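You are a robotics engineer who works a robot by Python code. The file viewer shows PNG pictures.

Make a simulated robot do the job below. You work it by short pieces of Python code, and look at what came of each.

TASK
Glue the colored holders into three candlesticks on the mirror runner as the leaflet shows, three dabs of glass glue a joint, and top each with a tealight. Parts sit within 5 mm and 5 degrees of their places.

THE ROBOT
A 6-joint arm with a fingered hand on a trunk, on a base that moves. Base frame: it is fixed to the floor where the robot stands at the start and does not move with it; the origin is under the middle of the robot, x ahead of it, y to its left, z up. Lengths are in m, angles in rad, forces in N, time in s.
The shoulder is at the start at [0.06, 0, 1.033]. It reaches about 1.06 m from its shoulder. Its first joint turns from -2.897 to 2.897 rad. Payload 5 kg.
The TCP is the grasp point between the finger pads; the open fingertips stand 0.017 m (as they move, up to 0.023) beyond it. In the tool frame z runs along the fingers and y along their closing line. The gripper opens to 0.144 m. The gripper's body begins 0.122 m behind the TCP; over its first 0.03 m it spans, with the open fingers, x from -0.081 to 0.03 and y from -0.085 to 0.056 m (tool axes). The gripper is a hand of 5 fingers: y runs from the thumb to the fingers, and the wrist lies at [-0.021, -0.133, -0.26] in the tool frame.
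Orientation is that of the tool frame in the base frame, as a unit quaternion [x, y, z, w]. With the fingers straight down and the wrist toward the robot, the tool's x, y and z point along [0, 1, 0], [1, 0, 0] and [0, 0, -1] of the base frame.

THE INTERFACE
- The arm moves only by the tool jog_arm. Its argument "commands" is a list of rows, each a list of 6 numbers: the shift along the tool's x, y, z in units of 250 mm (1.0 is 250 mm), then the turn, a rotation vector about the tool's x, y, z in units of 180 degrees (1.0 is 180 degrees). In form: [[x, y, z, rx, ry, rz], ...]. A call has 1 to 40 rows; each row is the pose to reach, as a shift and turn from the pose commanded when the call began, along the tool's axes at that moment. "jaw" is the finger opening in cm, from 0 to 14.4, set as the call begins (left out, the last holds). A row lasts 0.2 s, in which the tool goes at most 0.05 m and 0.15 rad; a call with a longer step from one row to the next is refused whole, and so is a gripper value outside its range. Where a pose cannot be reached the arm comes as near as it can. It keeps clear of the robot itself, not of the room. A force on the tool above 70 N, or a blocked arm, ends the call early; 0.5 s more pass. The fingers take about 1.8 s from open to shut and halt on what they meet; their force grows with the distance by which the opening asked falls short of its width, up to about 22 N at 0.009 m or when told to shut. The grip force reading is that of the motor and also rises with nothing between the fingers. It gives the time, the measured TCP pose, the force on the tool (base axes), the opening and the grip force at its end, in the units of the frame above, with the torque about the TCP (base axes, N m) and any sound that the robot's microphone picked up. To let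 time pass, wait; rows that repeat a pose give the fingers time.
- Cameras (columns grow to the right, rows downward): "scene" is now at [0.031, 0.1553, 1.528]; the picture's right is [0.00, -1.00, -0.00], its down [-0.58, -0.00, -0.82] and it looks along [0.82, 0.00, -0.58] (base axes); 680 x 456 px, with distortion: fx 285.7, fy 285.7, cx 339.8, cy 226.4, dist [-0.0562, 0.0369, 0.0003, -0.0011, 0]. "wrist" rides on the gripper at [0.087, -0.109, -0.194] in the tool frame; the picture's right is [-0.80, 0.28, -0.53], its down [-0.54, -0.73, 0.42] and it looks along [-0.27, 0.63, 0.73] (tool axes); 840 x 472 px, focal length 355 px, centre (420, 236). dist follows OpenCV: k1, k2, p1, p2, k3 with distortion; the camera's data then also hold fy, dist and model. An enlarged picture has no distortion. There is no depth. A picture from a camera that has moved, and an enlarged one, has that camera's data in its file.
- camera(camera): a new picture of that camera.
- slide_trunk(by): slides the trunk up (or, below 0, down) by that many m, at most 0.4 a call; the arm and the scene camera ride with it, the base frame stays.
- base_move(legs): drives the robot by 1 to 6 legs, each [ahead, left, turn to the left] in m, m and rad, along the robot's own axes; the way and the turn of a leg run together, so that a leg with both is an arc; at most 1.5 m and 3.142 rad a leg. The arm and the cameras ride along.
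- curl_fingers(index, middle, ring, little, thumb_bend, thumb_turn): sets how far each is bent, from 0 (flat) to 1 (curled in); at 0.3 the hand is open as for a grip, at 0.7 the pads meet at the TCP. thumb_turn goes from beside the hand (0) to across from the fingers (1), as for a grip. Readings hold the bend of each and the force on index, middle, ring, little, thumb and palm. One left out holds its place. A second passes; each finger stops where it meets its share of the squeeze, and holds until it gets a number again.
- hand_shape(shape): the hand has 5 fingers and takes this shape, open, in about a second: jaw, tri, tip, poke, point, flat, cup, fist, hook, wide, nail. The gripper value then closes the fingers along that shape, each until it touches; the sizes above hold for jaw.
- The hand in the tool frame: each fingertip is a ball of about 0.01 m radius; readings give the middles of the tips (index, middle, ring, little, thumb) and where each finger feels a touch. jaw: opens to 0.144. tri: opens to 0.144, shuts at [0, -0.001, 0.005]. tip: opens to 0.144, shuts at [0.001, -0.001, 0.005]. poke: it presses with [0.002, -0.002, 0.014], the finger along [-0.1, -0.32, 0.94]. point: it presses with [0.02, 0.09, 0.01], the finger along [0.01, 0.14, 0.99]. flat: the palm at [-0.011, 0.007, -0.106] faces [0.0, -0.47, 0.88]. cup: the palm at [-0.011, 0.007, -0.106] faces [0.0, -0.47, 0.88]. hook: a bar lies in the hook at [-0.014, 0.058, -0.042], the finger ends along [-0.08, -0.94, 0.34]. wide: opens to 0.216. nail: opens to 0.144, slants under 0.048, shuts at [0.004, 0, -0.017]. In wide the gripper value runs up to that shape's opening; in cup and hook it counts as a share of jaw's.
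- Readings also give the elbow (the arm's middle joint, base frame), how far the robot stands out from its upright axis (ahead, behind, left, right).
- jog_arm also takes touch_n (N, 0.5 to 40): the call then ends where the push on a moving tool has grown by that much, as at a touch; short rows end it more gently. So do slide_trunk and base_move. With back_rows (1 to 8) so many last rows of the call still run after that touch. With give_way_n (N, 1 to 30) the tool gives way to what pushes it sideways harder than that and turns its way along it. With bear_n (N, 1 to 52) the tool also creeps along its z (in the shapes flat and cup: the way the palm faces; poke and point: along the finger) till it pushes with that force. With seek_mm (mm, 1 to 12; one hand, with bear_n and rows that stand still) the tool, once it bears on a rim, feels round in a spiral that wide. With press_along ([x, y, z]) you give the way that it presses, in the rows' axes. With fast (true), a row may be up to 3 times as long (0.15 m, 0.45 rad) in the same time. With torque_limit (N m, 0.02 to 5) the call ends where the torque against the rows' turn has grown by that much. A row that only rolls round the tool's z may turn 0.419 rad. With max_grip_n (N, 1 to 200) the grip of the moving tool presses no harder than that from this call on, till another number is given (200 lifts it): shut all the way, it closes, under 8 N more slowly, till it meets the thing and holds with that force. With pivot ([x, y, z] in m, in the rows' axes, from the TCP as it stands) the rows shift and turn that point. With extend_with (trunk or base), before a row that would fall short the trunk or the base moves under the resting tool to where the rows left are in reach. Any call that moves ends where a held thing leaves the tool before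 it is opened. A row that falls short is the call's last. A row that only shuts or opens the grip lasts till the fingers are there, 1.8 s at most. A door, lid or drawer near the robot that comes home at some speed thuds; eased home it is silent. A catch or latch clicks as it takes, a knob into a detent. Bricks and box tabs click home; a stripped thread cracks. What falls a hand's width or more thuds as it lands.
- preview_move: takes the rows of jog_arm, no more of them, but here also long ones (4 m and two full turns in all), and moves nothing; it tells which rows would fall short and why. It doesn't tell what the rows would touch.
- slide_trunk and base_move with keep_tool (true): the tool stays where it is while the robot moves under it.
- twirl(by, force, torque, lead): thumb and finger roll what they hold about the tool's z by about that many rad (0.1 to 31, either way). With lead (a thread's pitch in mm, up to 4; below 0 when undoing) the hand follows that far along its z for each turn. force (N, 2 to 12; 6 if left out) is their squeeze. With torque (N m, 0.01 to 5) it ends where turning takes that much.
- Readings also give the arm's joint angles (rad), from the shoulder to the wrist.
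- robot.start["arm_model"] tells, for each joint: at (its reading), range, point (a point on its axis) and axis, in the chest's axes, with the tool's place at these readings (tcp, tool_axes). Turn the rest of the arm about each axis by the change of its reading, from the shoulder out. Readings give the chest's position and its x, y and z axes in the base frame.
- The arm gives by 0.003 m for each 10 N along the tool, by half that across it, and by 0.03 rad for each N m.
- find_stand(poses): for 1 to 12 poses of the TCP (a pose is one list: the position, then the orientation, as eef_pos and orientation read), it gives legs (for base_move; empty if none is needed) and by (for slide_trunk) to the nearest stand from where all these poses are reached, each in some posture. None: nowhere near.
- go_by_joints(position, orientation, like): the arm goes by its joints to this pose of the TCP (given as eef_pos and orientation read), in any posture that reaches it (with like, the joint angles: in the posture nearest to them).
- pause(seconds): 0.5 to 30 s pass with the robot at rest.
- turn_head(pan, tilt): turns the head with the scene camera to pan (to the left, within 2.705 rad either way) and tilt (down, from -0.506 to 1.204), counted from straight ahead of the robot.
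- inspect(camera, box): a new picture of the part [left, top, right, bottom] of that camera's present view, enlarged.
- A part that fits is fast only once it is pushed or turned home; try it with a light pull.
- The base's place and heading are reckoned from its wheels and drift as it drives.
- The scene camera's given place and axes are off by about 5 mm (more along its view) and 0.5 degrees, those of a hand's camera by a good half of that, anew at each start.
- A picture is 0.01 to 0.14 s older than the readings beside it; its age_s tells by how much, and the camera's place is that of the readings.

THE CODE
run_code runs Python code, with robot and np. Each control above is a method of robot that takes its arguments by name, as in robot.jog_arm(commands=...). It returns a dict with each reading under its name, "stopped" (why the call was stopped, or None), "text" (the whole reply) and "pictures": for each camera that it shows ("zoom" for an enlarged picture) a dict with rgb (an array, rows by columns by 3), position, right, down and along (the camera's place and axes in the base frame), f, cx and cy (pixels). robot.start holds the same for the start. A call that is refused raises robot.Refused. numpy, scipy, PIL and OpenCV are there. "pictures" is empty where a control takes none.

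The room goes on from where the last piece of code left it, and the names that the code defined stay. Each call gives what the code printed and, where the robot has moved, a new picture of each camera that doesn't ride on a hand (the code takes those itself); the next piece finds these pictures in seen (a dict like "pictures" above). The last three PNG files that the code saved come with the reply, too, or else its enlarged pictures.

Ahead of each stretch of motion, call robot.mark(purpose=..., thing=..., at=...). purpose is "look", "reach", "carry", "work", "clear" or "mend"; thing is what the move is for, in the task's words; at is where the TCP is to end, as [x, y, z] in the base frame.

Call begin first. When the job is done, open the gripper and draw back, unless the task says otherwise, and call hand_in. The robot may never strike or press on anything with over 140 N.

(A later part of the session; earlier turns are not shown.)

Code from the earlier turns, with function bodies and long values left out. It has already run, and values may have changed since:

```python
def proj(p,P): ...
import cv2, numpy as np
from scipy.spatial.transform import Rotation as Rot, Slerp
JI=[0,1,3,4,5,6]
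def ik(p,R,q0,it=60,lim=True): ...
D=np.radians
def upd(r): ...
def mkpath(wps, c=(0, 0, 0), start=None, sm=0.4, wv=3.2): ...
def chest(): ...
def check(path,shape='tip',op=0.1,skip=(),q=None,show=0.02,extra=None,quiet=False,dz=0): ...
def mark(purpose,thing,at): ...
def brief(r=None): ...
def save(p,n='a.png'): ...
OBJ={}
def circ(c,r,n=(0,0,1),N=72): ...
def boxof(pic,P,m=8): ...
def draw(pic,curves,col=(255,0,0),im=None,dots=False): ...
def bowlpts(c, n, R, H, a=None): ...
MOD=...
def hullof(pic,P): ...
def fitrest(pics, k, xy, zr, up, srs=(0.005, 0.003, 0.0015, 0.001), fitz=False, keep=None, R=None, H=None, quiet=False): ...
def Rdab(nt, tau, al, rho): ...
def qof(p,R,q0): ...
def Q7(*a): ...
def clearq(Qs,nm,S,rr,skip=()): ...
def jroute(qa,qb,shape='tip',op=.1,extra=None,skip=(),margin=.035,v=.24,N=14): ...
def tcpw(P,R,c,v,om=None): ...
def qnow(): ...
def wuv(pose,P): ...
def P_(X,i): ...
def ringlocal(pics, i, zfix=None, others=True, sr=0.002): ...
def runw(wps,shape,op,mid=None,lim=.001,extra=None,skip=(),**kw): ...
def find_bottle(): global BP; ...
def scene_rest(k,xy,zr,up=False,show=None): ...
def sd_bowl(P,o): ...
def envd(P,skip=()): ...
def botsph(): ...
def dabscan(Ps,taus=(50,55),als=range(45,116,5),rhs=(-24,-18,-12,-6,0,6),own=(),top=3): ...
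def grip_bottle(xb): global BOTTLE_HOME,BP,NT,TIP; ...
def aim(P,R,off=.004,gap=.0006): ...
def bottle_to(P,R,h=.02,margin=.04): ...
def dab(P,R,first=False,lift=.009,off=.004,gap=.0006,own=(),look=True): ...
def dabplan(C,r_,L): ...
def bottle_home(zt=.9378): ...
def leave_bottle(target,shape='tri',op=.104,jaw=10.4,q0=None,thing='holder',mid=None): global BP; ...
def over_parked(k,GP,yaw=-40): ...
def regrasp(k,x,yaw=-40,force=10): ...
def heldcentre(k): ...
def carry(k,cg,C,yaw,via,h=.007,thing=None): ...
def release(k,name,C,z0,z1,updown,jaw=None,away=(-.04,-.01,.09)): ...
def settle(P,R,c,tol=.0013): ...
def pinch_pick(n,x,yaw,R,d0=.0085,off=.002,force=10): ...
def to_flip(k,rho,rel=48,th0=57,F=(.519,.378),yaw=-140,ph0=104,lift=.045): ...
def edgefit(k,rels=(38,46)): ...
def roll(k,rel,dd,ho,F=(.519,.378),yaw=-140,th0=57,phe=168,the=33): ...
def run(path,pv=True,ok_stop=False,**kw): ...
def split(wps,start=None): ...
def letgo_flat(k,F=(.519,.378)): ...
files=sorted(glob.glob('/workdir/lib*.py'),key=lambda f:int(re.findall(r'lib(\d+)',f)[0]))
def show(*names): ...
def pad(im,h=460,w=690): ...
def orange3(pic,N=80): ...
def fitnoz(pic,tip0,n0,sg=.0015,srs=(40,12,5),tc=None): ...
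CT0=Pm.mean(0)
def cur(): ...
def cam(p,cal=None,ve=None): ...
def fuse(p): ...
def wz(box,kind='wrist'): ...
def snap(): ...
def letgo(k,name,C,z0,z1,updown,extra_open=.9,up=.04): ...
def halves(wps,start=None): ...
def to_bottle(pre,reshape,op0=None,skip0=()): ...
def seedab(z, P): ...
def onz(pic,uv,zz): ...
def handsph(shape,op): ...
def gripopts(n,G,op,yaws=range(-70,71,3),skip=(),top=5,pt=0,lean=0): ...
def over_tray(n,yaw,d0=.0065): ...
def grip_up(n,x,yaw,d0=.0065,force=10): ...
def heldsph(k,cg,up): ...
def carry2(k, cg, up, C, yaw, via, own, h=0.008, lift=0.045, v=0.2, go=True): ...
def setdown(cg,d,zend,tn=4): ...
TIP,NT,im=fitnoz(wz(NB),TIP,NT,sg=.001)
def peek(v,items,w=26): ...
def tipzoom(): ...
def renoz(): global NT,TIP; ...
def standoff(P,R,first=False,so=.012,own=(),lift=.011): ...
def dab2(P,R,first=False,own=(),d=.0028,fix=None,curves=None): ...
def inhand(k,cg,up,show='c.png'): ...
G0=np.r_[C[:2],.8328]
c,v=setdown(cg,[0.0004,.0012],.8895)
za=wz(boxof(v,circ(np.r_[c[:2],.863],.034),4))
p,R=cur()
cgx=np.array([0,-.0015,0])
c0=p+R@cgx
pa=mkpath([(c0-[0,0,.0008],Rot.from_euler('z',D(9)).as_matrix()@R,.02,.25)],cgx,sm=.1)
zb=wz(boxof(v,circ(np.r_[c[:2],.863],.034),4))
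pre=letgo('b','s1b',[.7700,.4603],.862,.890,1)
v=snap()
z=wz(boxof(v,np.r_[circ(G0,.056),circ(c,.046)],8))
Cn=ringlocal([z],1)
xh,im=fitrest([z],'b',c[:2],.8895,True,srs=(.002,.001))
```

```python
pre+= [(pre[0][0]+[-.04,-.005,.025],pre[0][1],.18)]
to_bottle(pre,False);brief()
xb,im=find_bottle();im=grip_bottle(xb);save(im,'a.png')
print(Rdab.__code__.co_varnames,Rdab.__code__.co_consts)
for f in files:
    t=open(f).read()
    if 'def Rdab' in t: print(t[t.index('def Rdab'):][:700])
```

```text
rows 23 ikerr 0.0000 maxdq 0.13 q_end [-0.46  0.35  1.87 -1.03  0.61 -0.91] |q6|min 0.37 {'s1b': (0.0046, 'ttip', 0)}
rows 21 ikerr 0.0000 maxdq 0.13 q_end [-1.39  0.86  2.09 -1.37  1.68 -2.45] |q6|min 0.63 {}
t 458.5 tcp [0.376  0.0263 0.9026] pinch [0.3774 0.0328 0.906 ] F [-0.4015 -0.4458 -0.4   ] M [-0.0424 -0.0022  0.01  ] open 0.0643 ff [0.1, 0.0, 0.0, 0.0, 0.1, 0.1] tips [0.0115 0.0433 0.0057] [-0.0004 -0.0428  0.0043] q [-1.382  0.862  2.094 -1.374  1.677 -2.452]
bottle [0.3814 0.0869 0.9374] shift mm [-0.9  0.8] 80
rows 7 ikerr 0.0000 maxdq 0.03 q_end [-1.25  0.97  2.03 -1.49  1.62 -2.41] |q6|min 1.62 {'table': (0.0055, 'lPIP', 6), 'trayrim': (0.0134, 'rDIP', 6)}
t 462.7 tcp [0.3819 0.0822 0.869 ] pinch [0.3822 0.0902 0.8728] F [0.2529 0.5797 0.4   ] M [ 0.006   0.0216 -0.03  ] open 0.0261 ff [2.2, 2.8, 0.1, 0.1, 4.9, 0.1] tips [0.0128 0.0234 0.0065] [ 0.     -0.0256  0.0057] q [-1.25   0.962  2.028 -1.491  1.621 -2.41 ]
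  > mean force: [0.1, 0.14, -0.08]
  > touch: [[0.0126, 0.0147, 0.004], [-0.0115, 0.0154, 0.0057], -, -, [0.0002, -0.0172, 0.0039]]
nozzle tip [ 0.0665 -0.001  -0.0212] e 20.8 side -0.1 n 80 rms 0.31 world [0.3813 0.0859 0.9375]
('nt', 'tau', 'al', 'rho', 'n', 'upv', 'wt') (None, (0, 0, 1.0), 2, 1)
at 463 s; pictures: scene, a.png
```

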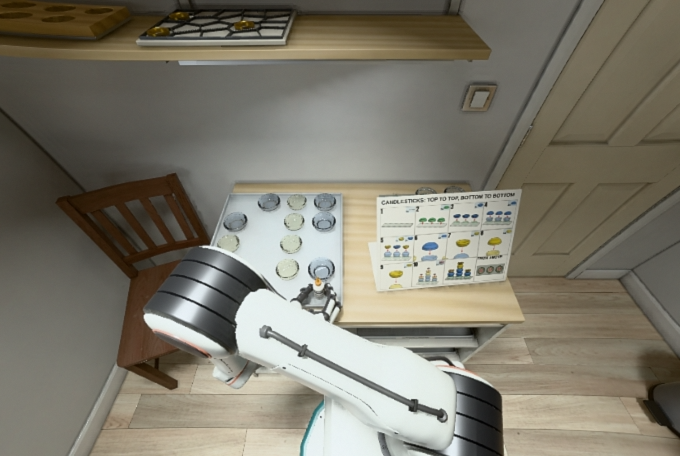

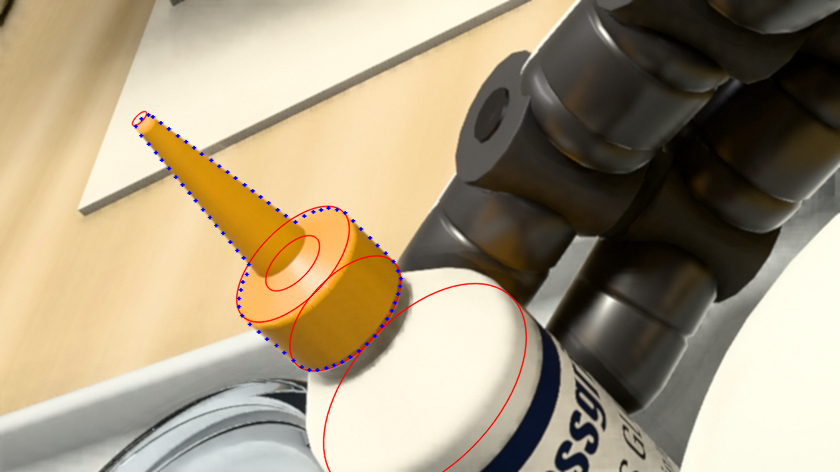

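```python
code='''
def Rnoz(az,el,psi):
    # nozzle toward azimuth az, el below the level; psi turns about the nozzle (0: camera above it)
    n=np.array([np.cos(D(el))*np.cos(D(az)),np.cos(D(el))*np.sin(D(az)),-np.sin(D(el))]);up=np.array([0,0,1.])-n*n[2];up/=np.linalg.norm(up)
    c=CT0-TIP;c=c-NT*(c@NT);c/=np.linalg.norm(c)
    R=np.stack([n,up,np.cross(n,up)],1)@np.stack([NT,c,np.cross(NT,c)],1).T
    return Rot.from_rotvec(n*D(psi)).as_matrix()@R
'''
open('/workdir/lib46.py','w').write(code);exec(code)
nm,S,rr=handsph('tri',.03);ex=np.array(botsph());S2=np.r_[S,ex[3:,:3]];rr2=np.r_[rr,ex[3:,3]];Cc,Rc=chest()
def seamscan(i,els=(25,),phis=range(-90,271,15),skews=(-40,-20,0,20,40),psis=range(-90,91,15)):
    Cg=np.r_[OBJ['s%d'%i][:2],.8325];out=[]
    for ph in phis:
        rad=np.array([np.cos(D(ph)),np.sin(D(ph)),0]);P=Cg+rad*.0455+[0,0,.0012]
        for el in els:
            for sk in skews:
                for ps in psis:
                    R=Rnoz(ph+180+sk,el,ps);p=P-R@TIP
                    cl=min((d-rr2).min() for d in envd(S2@R.T+p).values())
                    if cl<.003: continue
                    q,e=ik(Rc.T@(p-Cc),Rc.T@R,Q7(.1,1.1,1.1,-1.5,.9,0),it=30)
                    if e>1e-3 or q[3]<.35 or q[5]<.25: continue
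                    cl=float(clearq([q],nm,S2,rr2)[0]);cv=p+R@CT0-P;vis=cv[:2]@rad[:2]/np.linalg.norm(cv)
                    if cl>.003: out.append((ph,el,sk,ps,round(cl,4),round(float(vis),2),np.round(q[JI],1).tolist()))
    return out
import time;t0=time.time()
SS={i:seamscan(i) for i in (0,1,2)};print(time.time()-t0)
for i in SS:
    print('stack',i,len(SS[i]))
    for ph in sorted(set(o[0] for o in SS[i])):
        oo=[o for o in SS[i] if o[0]==ph];print('  ',max(oo,key=lambda o:o[5]),max([o for o in oo if abs(o[2])<=20] or oo,key=lambda o:o[4])[:6])
```

```text
20.076252937316895
stack 0 74
   (-90, 25, 40, -60, 0.0143, 0.09, [-0.3, 1.1, 1.4, -1.9, 1.7, 1.2]) (-90, 25, 20, -60, 0.0186, -0.24)
   (-75, 25, 40, -45, 0.0095, -0.07, [-0.2, 1.0, 1.5, -1.7, 1.3, 1.1]) (-75, 25, 0, -60, 0.0175, -0.55)
   (-60, 25, 20, -60, 0.0048, -0.24, [-0.2, 1.0, 1.5, -2.0, 1.5, 1.3]) (-60, 25, 0, -60, 0.0137, -0.55)
   (-45, 25, 0, -60, 0.0079, -0.55, [-0.2, 1.1, 1.4, -2.0, 1.5, 1.3]) (-45, 25, -20, -60, 0.0112, -0.79)
   (-30, 25, -40, -60, 0.009, -0.93, [-0.2, 1.4, 0.8, -1.9, 2.1, 0.8]) (-30, 25, -40, -60, 0.009, -0.93)
   (30, 25, 40, 15, 0.004, -0.71, [-0.1, 1.1, 1.1, -1.2, 0.6, -0.7]) (30, 25, 40, 15, 0.004, -0.71)
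   (45, 25, 20, 0, 0.0093, -0.7, [0.0, 1.0, 1.2, -1.0, 0.3, -0.7]) (45, 25, 20, 0, 0.0093, -0.7)
   (60, 25, 0, 0, 0.0041, -0.74, [-0.0, 1.1, 1.1, -1.0, 0.4, -0.6]) (60, 25, -20, -15, 0.0088, -0.77)
   (75, 25, -40, -15, 0.0088, -0.71, [-0.0, 1.0, 1.2, -1.3, 0.5, 0.0]) (75, 25, -40, -15, 0.0088, -0.71)
   (90, 25, 0, 30, 0.0038, -0.69, [-0.2, 1.2, 1.1, -1.4, 0.7, -0.8]) (90, 25, 0, 15, 0.0056, -0.73)
   (105, 25, -20, 15, 0.0075, -0.61, [-0.1, 1.1, 1.2, -1.2, 0.4, -0.8]) (105, 25, -20, 15, 0.0075, -0.61)
   (120, 25, -40, 15, 0.0077, -0.41, [-0.1, 1.1, 1.1, -1.2, 0.5, -0.7]) (120, 25, -20, 30, 0.0053, -0.49)
   (135, 25, 40, 0, 0.011, -0.57, [0.2, 1.2, 0.8, 0.3, 1.6, 2.0]) (135, 25, 20, 0, 0.011, -0.7)
   (150, 25, 40, 0, 0.011, -0.57, [0.2, 1.4, 0.6, 0.0, 1.9, 1.8]) (150, 25, 20, 0, 0.011, -0.7)
   (165, 25, 20, 0, 0.011, -0.7, [0.2, 1.2, 0.8, 0.1, 1.7, 1.9]) (165, 25, 0, 0, 0.011, -0.74)
   (180, 25, -20, 0, 0.011, -0.7, [0.2, 1.0, 1.2, 0.6, 1.2, 2.2]) (180, 25, -20, 0, 0.011, -0.7)
   (195, 25, -40, 0, 0.011, -0.57, [0.2, 1.0, 1.4, 0.7, 1.1, 2.2]) (195, 25, -20, 0, 0.011, -0.7)
   (210, 25, -40, 0, 0.011, -0.57, [0.2, 1.0, 1.2, 0.4, 1.4, 2.0]) (210, 25, -20, 0, 0.011, -0.7)
   (225, 25, -40, 0, 0.011, -0.57, [0.2, 1.1, 1.1, 0.2, 1.6, 1.8]) (225, 25, -40, 0, 0.011, -0.57)
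   (240, 25, -40, 0, 0.0096, -0.57, [0.2, 1.2, 0.9, -0.1, 1.9, 1.6]) (240, 25, -40, 0, 0.0096, -0.57)
   (255, 25, 40, -60, 0.0118, 0.09, [-0.3, 1.3, 1.0, -1.8, 2.0, 0.9]) (255, 25, 40, -45, 0.0177, -0.07)
   (270, 25, 40, -60, 0.0143, 0.09, [-0.3, 1.1, 1.4, -1.9, 1.7, 1.2]) (270, 25, 20, -60, 0.0186, -0.24)
stack 1 19
   (-90, 25, 20, -45, 0.0045, -0.37, [-0.0, 1.3, 0.8, -1.6, 1.9, 0.7]) (-90, 25, 20, -30, 0.0065, -0.49)
   (-75, 25, 20, -45, 0.0044, -0.37, [-0.0, 1.1, 1.2, -1.6, 1.5, 0.9]) (-75, 25, 20, -30, 0.0064, -0.49)
   (-60, 25, 20, -45, 0.0041, -0.37, [0.0, 1.0, 1.4, -1.8, 1.2, 1.1]) (-60, 25, 0, -45, 0.0094, -0.63)
   (-45, 25, 0, -45, 0.0038, -0.63, [0.0, 1.1, 1.3, -1.7, 1.3, 1.0]) (-45, 25, -20, -45, 0.01, -0.82)
   (30, 25, 40, 15, 0.0061, -0.71, [0.1, 1.1, 1.1, -1.1, 0.5, -0.8]) (30, 25, 40, 15, 0.0061, -0.71)
   (45, 25, 20, 0, 0.0102, -0.7, [0.2, 1.1, 1.2, -0.6, 0.3, -1.1]) (45, 25, 20, 0, 0.0102, -0.7)
   (60, 25, 20, 15, 0.0073, -0.77, [0.1, 1.1, 1.1, -1.0, 0.3, -1.0]) (60, 25, 20, 15, 0.0073, -0.77)
   (75, 25, -40, -15, 0.009, -0.71, [0.2, 1.1, 1.1, -1.1, 0.3, -0.2]) (75, 25, -40, -15, 0.009, -0.71)
   (105, 25, -20, 15, 0.0042, -0.61, [0.1, 1.1, 1.2, -1.0, 0.3, -1.0]) (105, 25, -20, 15, 0.0042, -0.61)
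   (120, 25, -40, 15, 0.0073, -0.41, [0.0, 1.1, 1.1, -1.1, 0.4, -0.9]) (120, 25, -40, 15, 0.0073, -0.41)
   (270, 25, 20, -45, 0.0045, -0.37, [-0.0, 1.3, 0.8, -1.6, 1.9, 0.7]) (270, 25, 20, -30, 0.0065, -0.49)
stack 2 50
   (-90, 25, 20, -45, 0.005, -0.37, [0.1, 1.4, 0.7, -1.6, 1.8, 0.6]) (-90, 25, 20, -45, 0.005, -0.37)
   (-75, 25, 20, -45, 0.0052, -0.37, [0.1, 1.2, 1.1, -1.7, 1.4, 0.9]) (-75, 25, 20, -30, 0.0075, -0.49)
   (-60, 25, 20, -30, 0.0077, -0.49, [0.2, 1.2, 1.0, -1.4, 1.2, 0.5]) (-60, 25, 20, -30, 0.0077, -0.49)
   (-45, 25, 20, -30, 0.0078, -0.49, [0.2, 1.1, 1.2, -1.5, 0.9, 0.6]) (-45, 25, 0, -30, 0.0088, -0.69)
   (-30, 25, 20, -30, 0.0075, -0.49, [0.3, 1.0, 1.3, -1.7, 0.6, 0.7]) (-30, 25, 0, -30, 0.0137, -0.69)
   (-15, 25, 20, -15, 0.0079, -0.61, [0.3, 1.2, 1.0, -1.2, 0.7, -0.1]) (-15, 25, 0, -15, 0.0157, -0.73)
   (0, 25, 20, -15, 0.0077, -0.61, [0.3, 1.1, 1.0, -1.1, 0.4, -0.2]) (0, 25, 0, -15, 0.0157, -0.73)
   (15, 25, 20, 0, 0.0089, -0.7, [0.3, 1.3, 0.7, -0.9, 0.7, -0.8]) (15, 25, 0, -15, 0.0157, -0.73)
   (30, 25, 20, 0, 0.0084, -0.7, [0.3, 1.2, 0.9, -0.6, 0.5, -1.1]) (30, 25, -20, -15, 0.0136, -0.77)
   (45, 25, 20, 0, 0.0067, -0.7, [0.3, 1.2, 1.0, -0.1, 0.3, -1.8]) (45, 25, -20, -15, 0.0112, -0.77)
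   (60, 25, 20, 0, 0.0032, -0.7, [0.4, 1.2, 1.0, 0.5, 0.4, -2.6]) (60, 25, 0, -15, 0.0112, -0.73)
   (75, 25, -40, -15, 0.0046, -0.71, [0.3, 1.2, 0.9, -0.6, 0.3, -0.8]) (75, 25, -20, -15, 0.0049, -0.77)
   (270, 25, 20, -45, 0.005, -0.37, [0.1, 1.4, 0.7, -1.6, 1.8, 0.6]) (270, 25, 20, -45, 0.005, -0.37)
at 463 s; pictures: none, as the robot has not moved
```

```python
oo=seamscan(0,els=(22,26),phis=(-115,-105,-50,-40),skews=(0,10,20,30,40),psis=range(-80,-39,5))
for ph in (-115,-105,-50,-40):
    for o in sorted([o for o in oo if o[0]==ph and o[4]>.007],key=lambda o:-o[5]+abs(o[2])*.012)[:6]: print(o)
```

```text
(-115, 22, 40, -60, 0.0169, 0.1, [-0.3, 1.4, 0.7, -1.9, 2.2, 0.7])
(-115, 26, 40, -60, 0.012, 0.09, [-0.3, 1.5, 0.6, -2.0, 2.3, 0.5])
(-115, 22, 40, -55, 0.0169, 0.05, [-0.2, 1.4, 0.7, -1.8, 2.2, 0.7])
(-115, 26, 40, -55, 0.0183, 0.04, [-0.2, 1.5, 0.5, -1.9, 2.4, 0.5])
(-115, 22, 40, -50, 0.0169, 0.0, [-0.2, 1.4, 0.6, -1.7, 2.2, 0.6])
(-115, 26, 40, -50, 0.0183, -0.02, [-0.2, 1.6, 0.4, -1.9, 2.4, 0.4])
(-105, 22, 30, -65, 0.0072, -0.02, [-0.3, 1.4, 0.8, -1.9, 2.2, 0.8])
(-105, 22, 40, -60, 0.0166, 0.1, [-0.3, 1.3, 1.1, -1.8, 1.9, 1.0])
(-105, 26, 40, -60, 0.0098, 0.09, [-0.3, 1.3, 1.0, -1.8, 2.0, 0.9])
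(-105, 22, 30, -60, 0.0168, -0.07, [-0.3, 1.4, 0.8, -1.8, 2.2, 0.8])
(-105, 22, 40, -55, 0.0166, 0.05, [-0.3, 1.3, 1.0, -1.7, 1.9, 0.9])
(-105, 26, 30, -60, 0.0163, -0.08, [-0.3, 1.5, 0.6, -1.9, 2.3, 0.6])
(-50, 22, 0, -70, 0.0074, -0.48, [-0.2, 1.1, 1.4, -2.1, 1.7, 1.4])
(-50, 26, 0, -70, 0.0073, -0.49, [-0.2, 1.2, 1.4, -2.1, 1.7, 1.3])
(-50, 22, 0, -65, 0.0074, -0.51, [-0.2, 1.1, 1.4, -2.0, 1.6, 1.3])
(-50, 26, 0, -65, 0.0104, -0.52, [-0.2, 1.1, 1.4, -2.0, 1.7, 1.2])
(-50, 22, 0, -60, 0.0074, -0.54, [-0.2, 1.1, 1.4, -1.9, 1.6, 1.3])
(-50, 26, 0, -60, 0.0104, -0.55, [-0.2, 1.1, 1.3, -1.9, 1.6, 1.2])
at 463 s; pictures: none, as the robot has not moved
```

```python
Cg=np.r_[OBJ['s0'][:2],.8325];ph=-105;rad=np.array([np.cos(D(ph)),np.sin(D(ph)),0]);Rs=Rnoz(ph+180+35,24,-57);n=Rs@NT
P=Cg+rad*.0435;A=P-n*.018+[0,0,.002]
p0,R0=cur();up1=(p0+[0,-.005,.06],R0,.14);h1=tcpw(A+[-.005,0,.055],Rs,TIP,.2);h2=tcpw(A,Rs,TIP,.06)
qa=qof(up1[0],up1[1],qnow());qb=qof(h1[0],h1[1],Q7(-.3,1.3,.9,-1.8,2.1,.8));print(qb)
wps=[up1]+jroute(qa,qb,'tri',.03,extra=botsph(),margin=.04)+[h2];pa=mkpath(wps);o=check(pa[1:],'tri',.03,extra=botsph()[1:],show=.03)
if min(v_[0] for v_ in o['best'].values())>.004:
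    mark('mend','glass glue, seam of the left green holder',h2[0]);runw(wps,'tri',.03,extra=botsph()[1:]);brief();renoz()
    v=snap();z=wz(boxof(v,np.r_[circ(Cg,.056),circ(Cg+[0,0,.03],.035)],8));Cn=ringlocal([z],0)
    xh,im=fitrest([z],'g',Cn[:2],Cn[2],False,srs=(.003,.0015,.001));print('green-ring mm',(xh-Cn)*1000)
    save(draw(z,[circ(Cn,.0489)],col=(0,255,0),im=im[0]),'a.png');save(v,'b.png');save(tipzoom(),'c.png')
```

```text
[-0.2612  1.1661  0.      1.0368 -1.7825  2.0892  0.7914]
rows 43 ikerr 0.0000 maxdq 0.15 q_end [-0.25  1.28  0.97 -1.76  2.05  0.85] |q6|min 1.56 {'table': (0.0255, 'held', 42), 'leaflet': (0.0075, 'held', 42), 'mirror': (0.0179, 'held', 42), 'trayrim': (0.0267, 'held', 0), 'b8': (0.0235, 'held', 0)}
rows 45 ikerr 0.0000 maxdq 0.15 q_end [-0.25  1.28  0.97 -1.76  2.05  0.85] |q6|min 1.56 {'leaflet': (0.0075, 'held', 44), 'mirror': (0.0179, 'held', 44)}
t 473.4 tcp [0.6744 0.3416 0.8743] pinch [0.6747 0.3419 0.866 ] F [-0.9364  0.3051 -0.5   ] M [ 0.0639 -0.0037  0.    ] open 0.0279 ff [2.4, 2.4, 0.1, 0.0, 4.9, 0.1] tips [0.0118 0.0223 0.006 ] [-0.0001 -0.0273  0.0048] q [-0.257  1.269  0.984 -1.758  2.051  0.857]
  > touch: [[0.0116, 0.0138, 0.0044], [-0.0121, 0.0155, 0.0066], -, -, [0.0003, -0.017, 0.004]]
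nozzle tip [ 0.0655 -0.0008 -0.0242] e 23.2 side 0.2 n 78 rms 0.30 world [0.6524 0.4012 0.8444]
ring 0 [0.6567 0.4573 0.8345] shift mm [-1.1 -0.5  1.2] n [(0, 46), (1, 10), (2, 3)]
rest [0.6548 0.4571 0.8344] n [96] rms 0.77
green-ring mm [-1.8657 -0.1567 -0.0759]
at 473 s; pictures: scene, a.png, b.png, c.png
```

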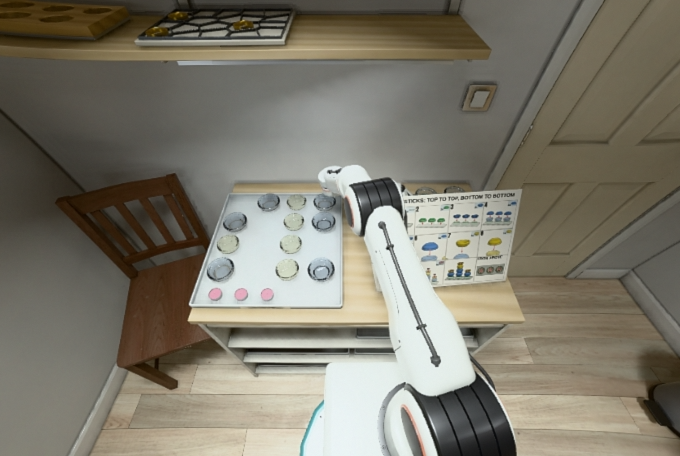

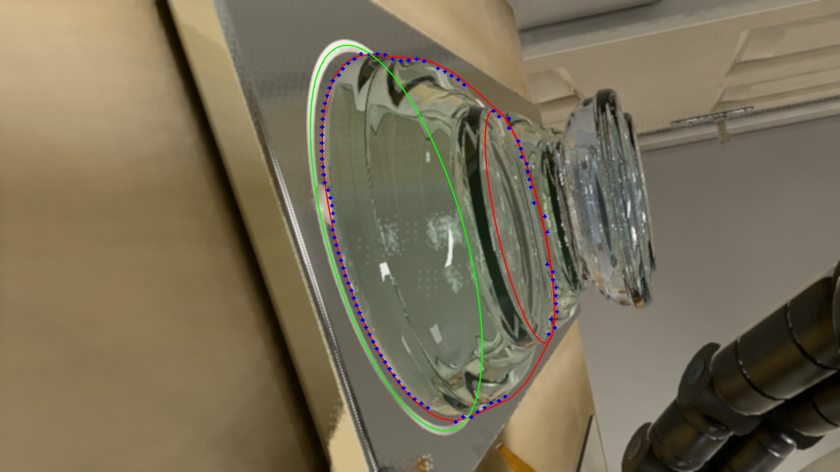

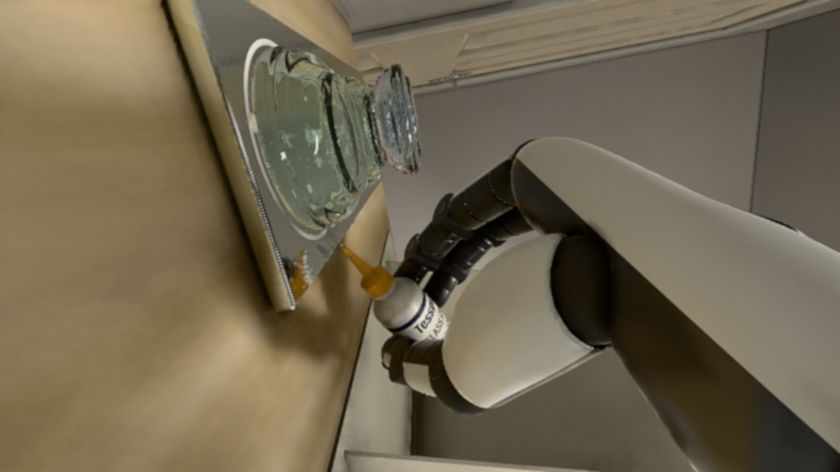

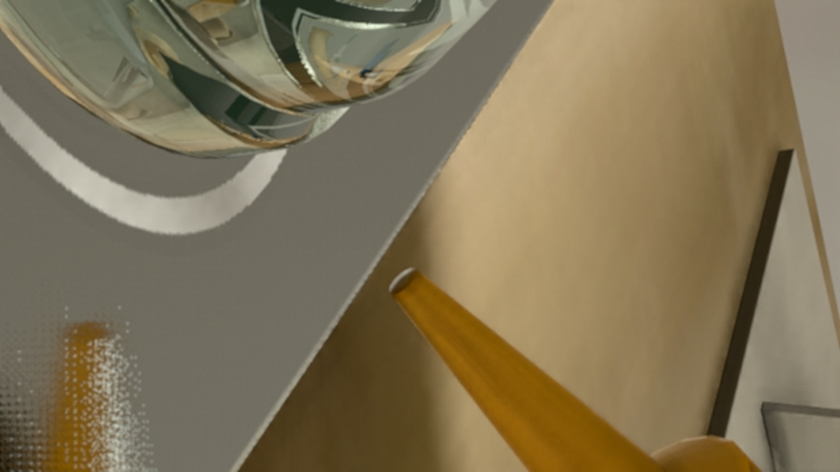

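```python
upd(robot.jog_arm(commands=[[0]*6]*3,jaw=0,max_grip_n=10));renoz()
def seamfit(i,v,ph):
    Cg=np.r_[OBJ['s%d'%i][:2],.8325];z=wz(boxof(v,np.r_[circ(Cg,.056),circ(Cg+[0,0,.03],.035)],8));Cn=ringlocal([z],i,others=False)
    xh,im=fitrest([z],'g',Cn[:2],Cn[2],False,srs=(.003,.0015,.001),keep=lambda P:P[:,2]<Cn[2]+.009);return Cn,xh
def seampic(Cn,xh,P=None):
    z=tipzoom();p,R=cur();tp=p+R@TIP;n=R@NT;hit=tp+n*(Cn[2]-tp[2])/n[2];rf=tp*[1,1,-1]+[0,0,2*Cn[2]]
    print('tip height %.1f hit r %.1f angle %.0f ray %.1f'%((tp[2]-Cn[2])*1000,np.linalg.norm((hit-xh)[:2])*1000,np.degrees(np.arctan2(*(hit-xh)[[1,0]])),np.linalg.norm(hit-tp)*1000))
    a=draw(z,[hullof(z,bowlpts(xh,[0,0,-1],MOD['R']['g'],.03)),np.array([tp,hit]),rf]);a=draw(z,[circ(Cn,.0489),circ(xh,.042)],col=(0,255,0),im=a)
    return z,a
v=snap();Cn,xh=seamfit(0,v,ph);p,R_=cur();n=R_@NT
ph=-100;rad=np.array([np.cos(D(ph)),np.sin(D(ph)),0]);P=xh+rad*.0437
run(mkpath([(P-n*.009,R_,.02)],TIP,sm=.1),pv=False,touch_n=2,ok_stop=True);brief();renoz()
v=snap();Cn,xh=seamfit(0,v,ph);z,a=seampic(Cn,xh);save(a,'a.png');save(z,'b.png')
```

```text
nozzle tip [ 0.0662 -0.0005 -0.0234] e 22.2 side 0.6 n 78 rms 0.34 world [0.6527 0.4015 0.8437]
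ring 0 [0.6565 0.4575 0.8348] shift mm [-1.3 -0.3  1.5] n [(0, 45)]
rest [0.6546 0.4576 0.8348] n [61] rms 0.60
t 475.2 tcp [0.6715 0.3468 0.8682] pinch [0.672  0.3485 0.8602] F [ 0.0374  0.6392 -0.2   ] M [-0.006  -0.0216 -0.02  ] open 0.0266 ff [5.4, 4.3, 0.0, 0.0, 10.2, 0.0] tips [0.0125 0.0228 0.005 ] [ 0.0009 -0.0259  0.0041] q [-0.26   1.3    0.937 -1.766  2.065  0.836]
  > touch: [[0.0117, 0.0139, 0.0043], [-0.0118, 0.015, 0.006], -, -, [-0.0001, -0.017, 0.0036]]
nozzle tip [ 0.066  -0.0003 -0.0235] e 22.4 side 0.7 n 78 rms 0.29 world [0.65   0.4069 0.8381]
ring 0 [0.6571 0.4575 0.8338] shift mm [-0.7 -0.3  0.5] n [(0, 46)]
rest [0.6551 0.4577 0.8338] n [61] rms 0.64
tip height 4.2 hit r 42.0 angle -102 ray 11.2
at 475 s; pictures: scene, a.png, b.png
```

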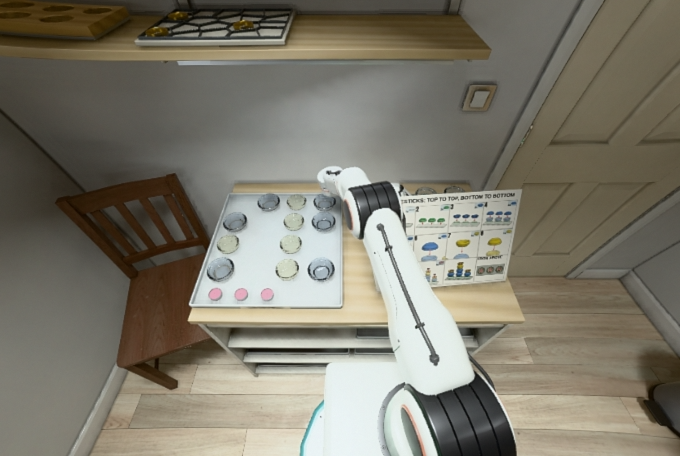

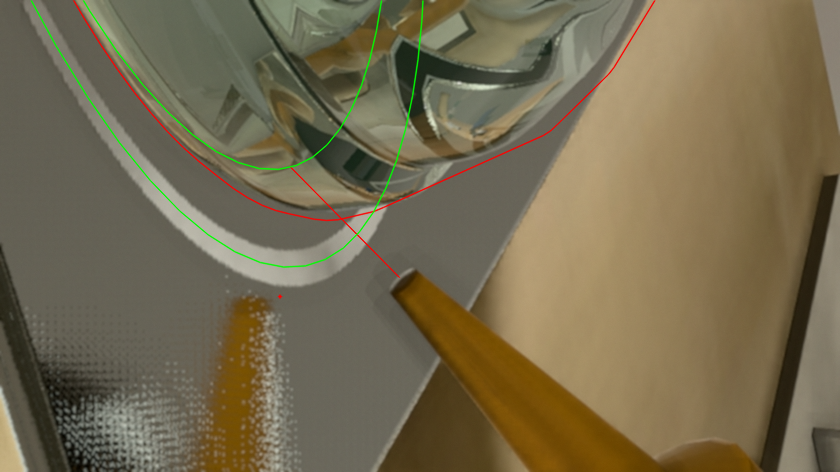

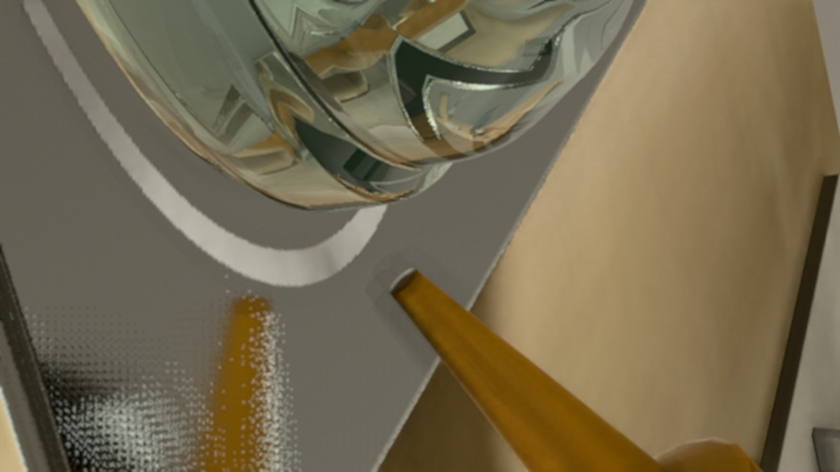

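```python
p,R_=cur();n=R_@NT;print(n);d=n*.0025+[0,0,-.0014]
run([(p+d,R_)],pv=False,touch_n=2,ok_stop=True);brief();renoz()
v=snap();Cn,xh=seamfit(0,v,ph);z,a=seampic(Cn,xh);save(a,'a.png');save(z,'b.png')
```

```text
[-0.3128  0.8709 -0.379 ]
t 475.9 tcp [0.6712 0.3484 0.8653] pinch [0.6715 0.3499 0.8574] F [-0.4611 -0.6614 -1.2   ] M [-0.0223  0.0201  0.05  ] open 0.0262 ff [5.0, 4.8, 0.1, 0.1, 9.9, 0.0] tips [0.0125 0.0228 0.005 ] [ 0.0004 -0.0264  0.004 ] q [-0.26   1.312  0.918 -1.768  2.068  0.829]
  > touch: [[0.0115, 0.0144, 0.0035], [-0.012, 0.0153, 0.0065], -, -, [-0.0004, -0.0165, 0.0042]]
nozzle tip [ 0.0655 -0.0011 -0.0234] e 22.8 side -0.2 n 80 rms 0.30 world [0.6486 0.4073 0.8352]
ring 0 [0.6569 0.4568 0.8338] shift mm [-0.9 -1.   0.5] n [(0, 45)]
rest [0.6548 0.457  0.8337] n [58] rms 0.59
tip height 1.4 hit r 47.1 angle -99 ray 3.7
at 476 s; pictures: scene, a.png, b.png
```

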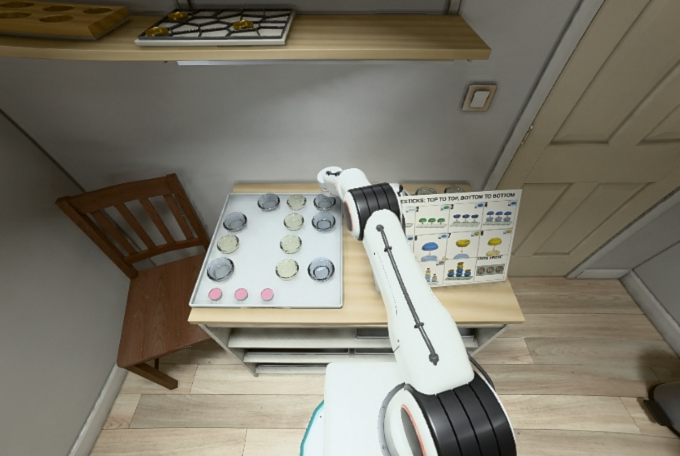

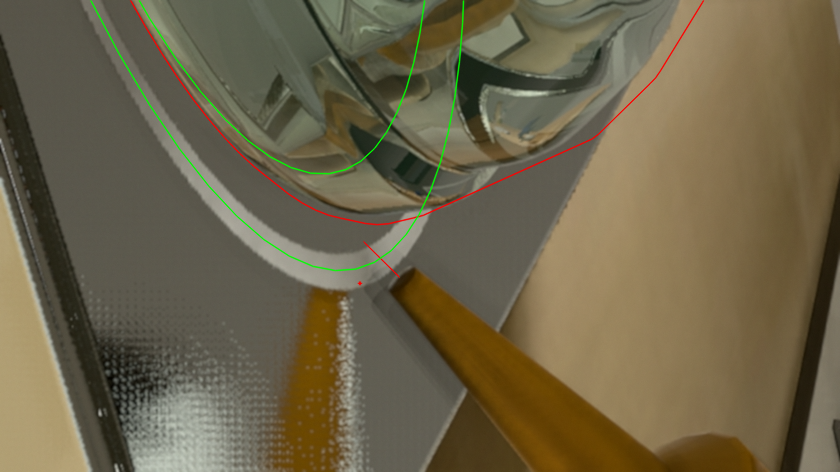

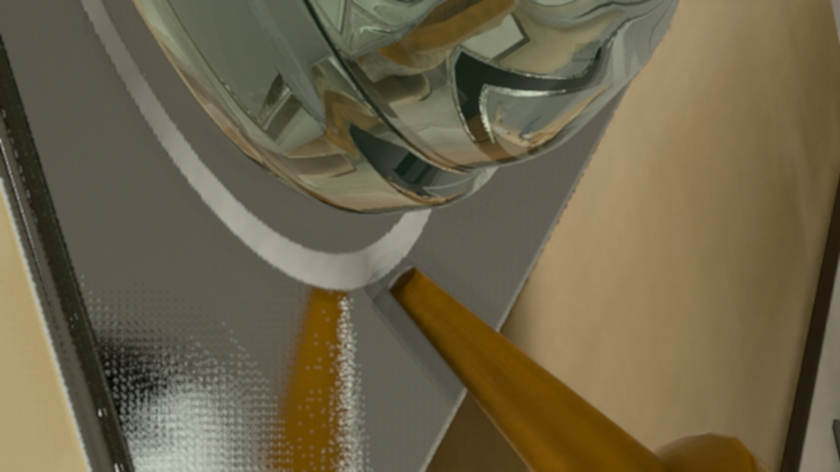

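```python
p,R_=cur();d=-rad*.0035+[0,0,-.0007]
run([(p+d,R_)],pv=False,touch_n=2,ok_stop=True);brief();renoz()
v=snap();Cn,xh=seamfit(0,v,ph);z,a=seampic(Cn,xh);save(a,'a.png');save(z,'b.png')
```

```text
t 476.5 tcp [0.6722 0.3507 0.8639] pinch [0.6725 0.3522 0.856 ] F [-0.1038  0.6318 -0.2   ] M [-0.0201 -0.0223 -0.01  ] open 0.0262 ff [5.0, 4.7, 0.0, 0.0, 9.9, 0.0] tips [0.0125 0.0228 0.005 ] [ 0.0004 -0.0264  0.004 ] q [-0.257  1.323  0.899 -1.772  2.072  0.819]
  > touch: [[0.0119, 0.0138, 0.0036], [-0.0128, 0.0154, 0.0054], -, -, [0.0003, -0.0172, 0.0036]]
nozzle tip [ 0.0655 -0.0011 -0.0233] e 22.7 side -0.1 n 80 rms 0.32 world [0.6501 0.4098 0.834 ]
ring 0 [0.6567 0.4576 0.8342] shift mm [-1.1 -0.2  0.9] n [(0, 41)]
rest [0.6491 0.4572 0.8342] n [58] rms 0.64
tip height -0.3 hit r 48.0 angle -89 ray 0.7
at 477 s; pictures: scene, a.png, b.png
```

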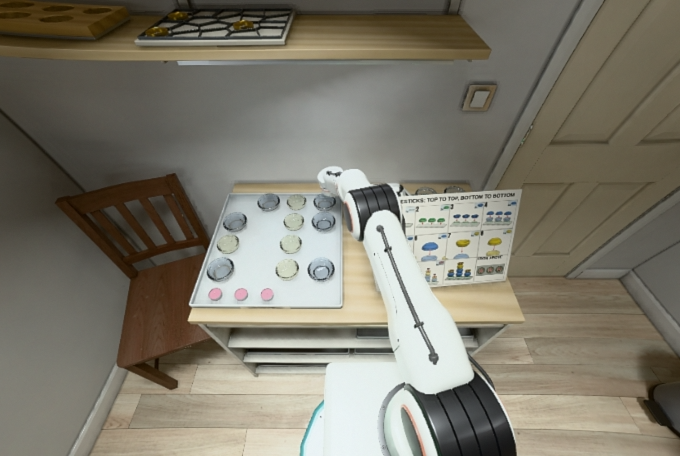

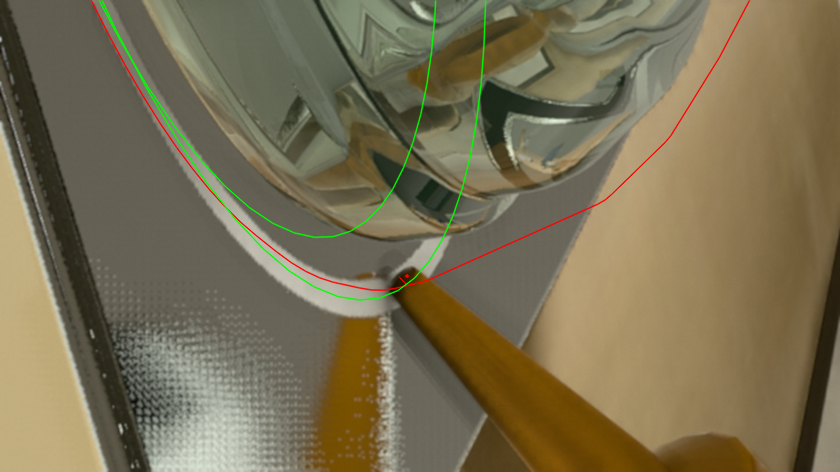

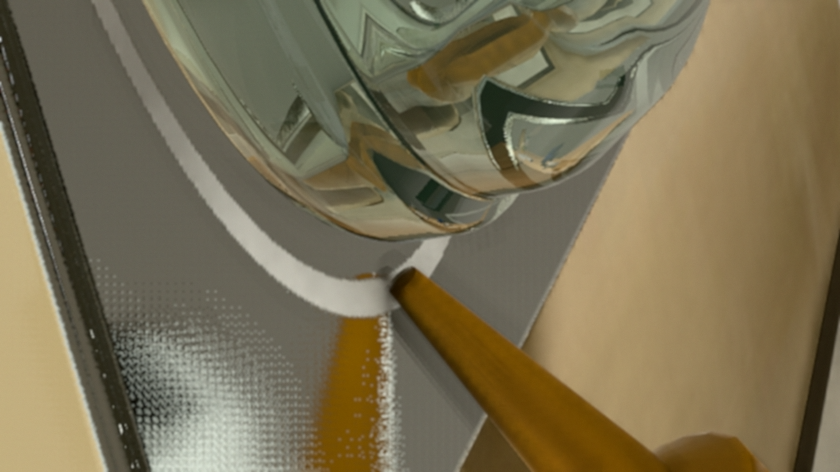

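```python
p,R_=cur();d=-rad*.0024+[0,0,.0002]
run([(p+d,R_)],pv=False,touch_n=2,ok_stop=True);brief()
z=tipzoom();save(z,'b.png')
```

```text
t 477.2 tcp [0.6725 0.3539 0.8646] pinch [0.6728 0.3554 0.8567] F [-0.0743  0.0669 -0.4   ] M [-0.0201 -0.0223 -0.01  ] open 0.0262 ff [4.7, 5.0, 0.0, 0.1, 10.1, 0.0] tips [0.0125 0.0228 0.005 ] [ 0.0004 -0.0264  0.004 ] q [-0.257  1.33   0.883 -1.777  2.077  0.808]
  > touch: [[0.0124, 0.0141, 0.0042], [-0.0122, 0.0147, 0.0066], -, -, [-0.0007, -0.0186, 0.0044]]
at 477 s; pictures: scene, b.png
```

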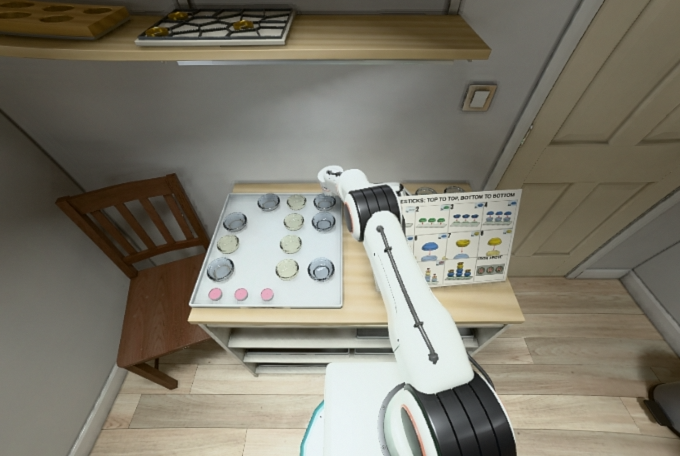

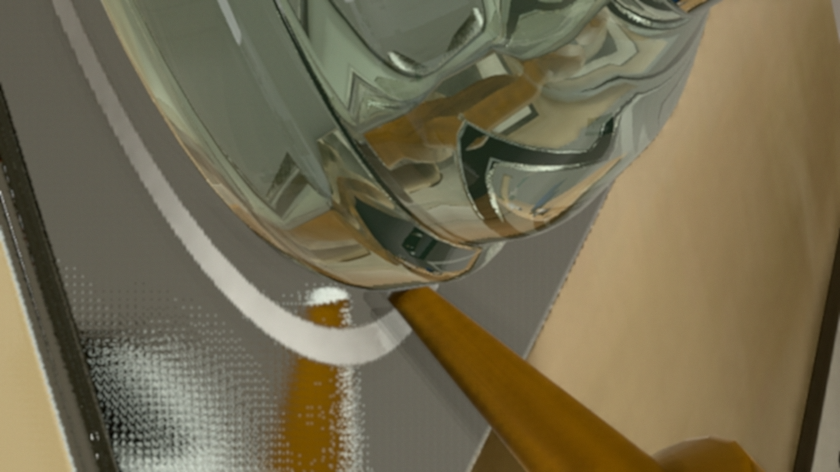

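```python
p,R_=cur();tp=p+R_@TIP;n=R_@NT;az=np.degrees(np.arctan2(n[1],n[0]));print(tp,az)
for el in (32,35):
    for ps in (-57,-50,-44,-38):
        R2=Rnoz(az,el,ps);cv=R2@(CT0-TIP)
        print(el,ps,'turn %.1f'%np.degrees(Rot.from_matrix(R2@R_.T).magnitude()),'cam el %.0f'%np.degrees(np.arcsin(cv[2]/np.linalg.norm(cv))),end=' ');check([(tp-R2@TIP,R2)],'tri',.03,extra=botsph()[3:],show=.03)
```

```text
[0.6503 0.413  0.835 ] 110.69734681760491
32 -57 turn 9.7 cam el 11 rows 1 ikerr 0.0000 maxdq 0.43 q_end [-0.26  1.52  0.55 -1.99  2.32  0.38] |q6|min 2.32 {'table': (0.028, 'cam', 0), 'leaflet': (0.0282, 'held', 0), 'mirror': (0.0225, 'held', 0), 'trayrim': (0.0082, 'cam', 0), 'b2': (0.0105, 'cam', 0), 's0': (0.0281, 'iPIP', 0)}
32 -50 turn 12.2 cam el 16 rows 1 ikerr 0.0000 maxdq 0.67 q_end [-0.23  1.63  0.29 -2.01  2.44  0.13] |q6|min 2.44 {'table': (0.0292, 'held', 0), 'leaflet': (0.0185, 'forearm', 0), 'mirror': (0.0225, 'held', 0), 'trayrim': (0.0255, 'cam', 0), 's0': (0.0265, 'iPIP', 0)}
32 -44 turn 16.5 cam el 19 rows 1 ikerr 0.0323 maxdq 0.97 q_end [-0.2   1.77  0.03 -2.1   2.63 -0.16] |q6|min 2.63 {'table': (0.0292, 'held', 0), 'leaflet': (0.0003, 'forearm', 0), 'mirror': (0.0225, 'held', 0), 's0': (0.025, 'iPIP', 0)}
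32 -38 turn 21.6 cam el 23 rows 1 ikerr 0.0240 maxdq 0.82 q_end [-0.17  1.64  0.19 -1.9   2.55 -0.01] |q6|min 2.55 {'table': (0.0292, 'held', 0), 'leaflet': (-0.0072, 'forearm', 0), 'mirror': (0.0225, 'held', 0), 's0': (0.0236, 'iPIP', 0)}
35 -57 turn 12.7 cam el 9 rows 1 ikerr 0.0000 maxdq 0.63 q_end [-0.26  1.63  0.36 -2.1   2.43  0.17] |q6|min 2.43 {'table': (0.0211, 'cam', 0), 'mirror': (0.0238, 'held', 0), 'trayrim': (0.0012, 'cam', 0), 'b2': (0.0065, 'cam', 0), 's0': (0.0272, 'iPIP', 0)}
35 -50 turn 14.7 cam el 14 rows 1 ikerr 0.0113 maxdq 0.76 q_end [-0.23  1.65  0.27 -2.06  2.5   0.05] |q6|min 2.50 {'leaflet': (0.0188, 'forearm', 0), 'mirror': (0.0238, 'held', 0), 'trayrim': (0.0182, 'cam', 0), 'b2': (0.0257, 'cam', 0), 's0': (0.0256, 'iPIP', 0)}
35 -44 turn 18.4 cam el 17 rows 1 ikerr 0.0349 maxdq 0.53 q_end [-0.2   1.47  0.55 -1.8   2.35  0.27] |q6|min 2.35 {'leaflet': (0.0153, 'forearm', 0), 'mirror': (0.0238, 'held', 0), 's0': (0.0242, 'iPIP', 0)}
35 -38 turn 23.1 cam el 20 rows 1 ikerr 0.0338 maxdq 0.86 q_end [-0.17  1.64  0.2  -1.92  2.57 -0.05] |q6|min 2.57 {'leaflet': (-0.0062, 'forearm', 0), 'mirror': (0.0238, 'held', 0), 's0': (0.0226, 'iPIP', 0)}
at 477 s; pictures: none, as the robot has not moved
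```

```python
for az2 in (118,124):
  for el in (34,):
    for ps in (-55,-50,-45):
        R2=Rnoz(az2,el,ps);cv=R2@(CT0-TIP)
        print(az2,el,ps,'turn %.1f'%np.degrees(Rot.from_matrix(R2@R_.T).magnitude()),'cam el %.0f'%np.degrees(np.arcsin(cv[2]/np.linalg.norm(cv))),end=' ');check([(tp-R2@TIP,R2)],'tri',.03,extra=botsph()[3:],show=.025)
```

```text
118 34 -55 turn 13.4 cam el 11 rows 1 ikerr 0.0000 maxdq 0.29 q_end [-0.26  1.41  0.77 -1.9   2.13  0.51] |q6|min 2.13 {'mirror': (0.0222, 'held', 0), 'trayrim': (0.0074, 'cam', 0), 'b2': (0.0051, 'cam', 0)}
118 34 -50 turn 13.9 cam el 14 rows 1 ikerr 0.0000 maxdq 0.40 q_end [-0.24  1.44  0.66 -1.86  2.17  0.41] |q6|min 2.17 {'mirror': (0.0222, 'held', 0), 'trayrim': (0.0186, 'cam', 0), 'b2': (0.0167, 'cam', 0)}
118 34 -45 turn 16.0 cam el 17 rows 1 ikerr 0.0000 maxdq 0.54 q_end [-0.22  1.49  0.53 -1.84  2.23  0.27] |q6|min 2.23 {'leaflet': (0.0211, 'forearm', 0), 'mirror': (0.0222, 'held', 0), 's0': (0.0239, 'iPIP', 0)}
124 34 -55 turn 17.0 cam el 11 rows 1 ikerr 0.0000 maxdq 0.14 q_end [-0.27  1.31  0.96 -1.86  1.97  0.66] |q6|min 1.97 {'mirror': (0.0211, 'held', 0), 'trayrim': (0.0074, 'cam', 0), 'b2': (0.0057, 'cam', 0), 's0': (0.0242, 'iDIP', 0)}
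124 34 -50 turn 16.6 cam el 14 rows 1 ikerr 0.0000 maxdq 0.24 q_end [-0.25  1.33  0.87 -1.8   1.99  0.57] |q6|min 1.99 {'mirror': (0.0211, 'held', 0), 'trayrim': (0.0181, 'cam', 0), 'b2': (0.0141, 'cam', 0), 's0': (0.0237, 'iDIP', 0)}
124 34 -45 turn 17.6 cam el 17 rows 1 ikerr 0.0000 maxdq 0.35 q_end [-0.23  1.36  0.77 -1.76  2.03  0.46] |q6|min 2.03 {'mirror': (0.0211, 'held', 0), 'b2': (0.0246, 'cam', 0), 's0': (0.0232, 'iDIP', 0)}
at 477 s; pictures: none, as the robot has not moved
```

```python
R2=Rnoz(120,34,-47);rad=np.array([np.cos(D(-92)),np.sin(D(-92)),0])
pa=mkpath([(tp+rad*.003+[0,0,.0015],R_,.02),(tp+rad*.003+[-.002,0,.0015],R2,.05,.3)],TIP,sm=.2)
run(pa,jaw=0,max_grip_n=4);brief();renoz()
z=tipzoom();save(z,'b.png');p,R_=cur();tp2=p+R_@TIP;print(tp2,R_@NT)
def prj(z,P): return proj(cam(z),P)[0].round(1)
print('tip px',prj(z,tp2),'1mm up',prj(z,tp2+[0,0,.001])-prj(z,tp2),'1mm +w',prj(z,tp2+[0,.001,0])-prj(z,tp2),'1mm +u',prj(z,tp2+[.001,0,0])-prj(z,tp2))
```

```text
t 478.9 tcp [0.676  0.3625 0.8782] pinch [0.676  0.3603 0.8699] F [0.1712 0.7878 0.5   ] M [-0.0089  0.0349 -0.02  ] open 0.0257 ff [2.5, 2.6, 0.0, 0.0, 5.3, 0.0] tips [0.0119 0.0216 0.0061] [-0.0006 -0.0269  0.0057] q [-0.237  1.407  0.702 -1.808  2.136  0.412]
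  > touch: [[0.012, 0.0144, 0.0037], [-0.0123, 0.015, 0.0065], -, -, [0.0011, -0.0176, 0.0038]]
nozzle tip [ 0.065  -0.0011 -0.0246] e 23.6 side 0.2 n 79 rms 0.29 world [0.6482 0.4119 0.8383]
[0.6482 0.4119 0.8383] [-0.4115  0.7334 -0.5411]
tip px [398.6 276.4] 1mm up [14.3  1.4] 1mm +w [  0.4 -14.1] 1mm +u [ 4.4 -3.7]
at 479 s; pictures: scene, b.png
```

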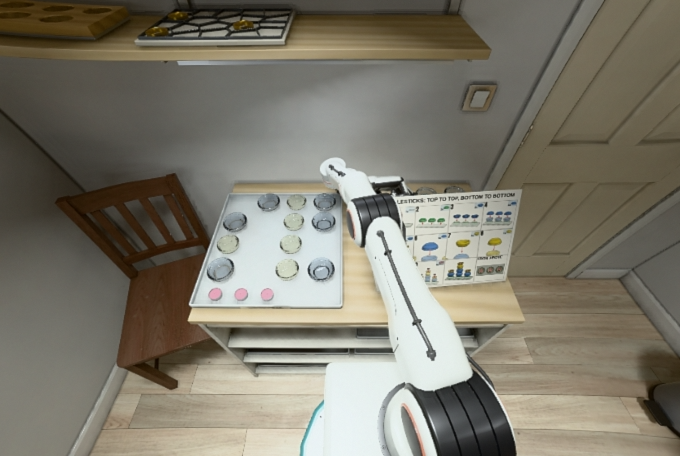

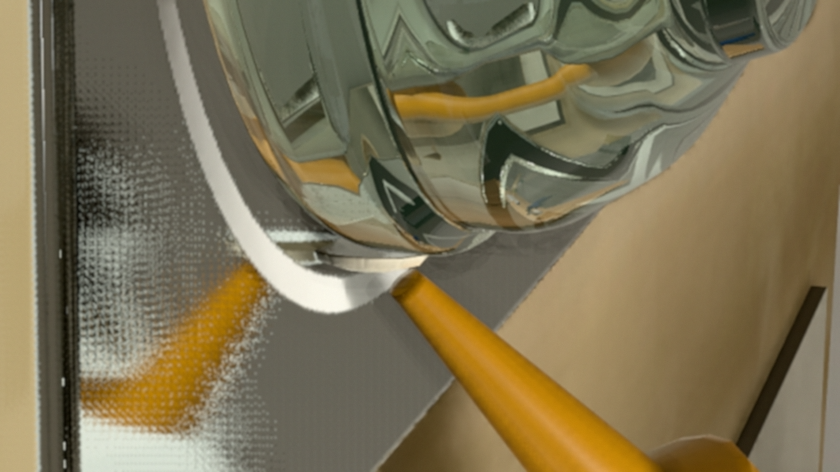

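```python
uv=wuv(cur(),cur()[0]+cur()[1]@TIP)[0];z=wz([uv[0]-32,uv[1]-22,uv[0]+22,uv[1]+12]);save(z,'a.png');v=snap();save(wz(boxof(v,np.r_[circ(Cg,.056),circ(Cg+[0,0,.03],.035)],8)),'b.png')
```

```text
at 479 s; pictures: a.png, b.png
```

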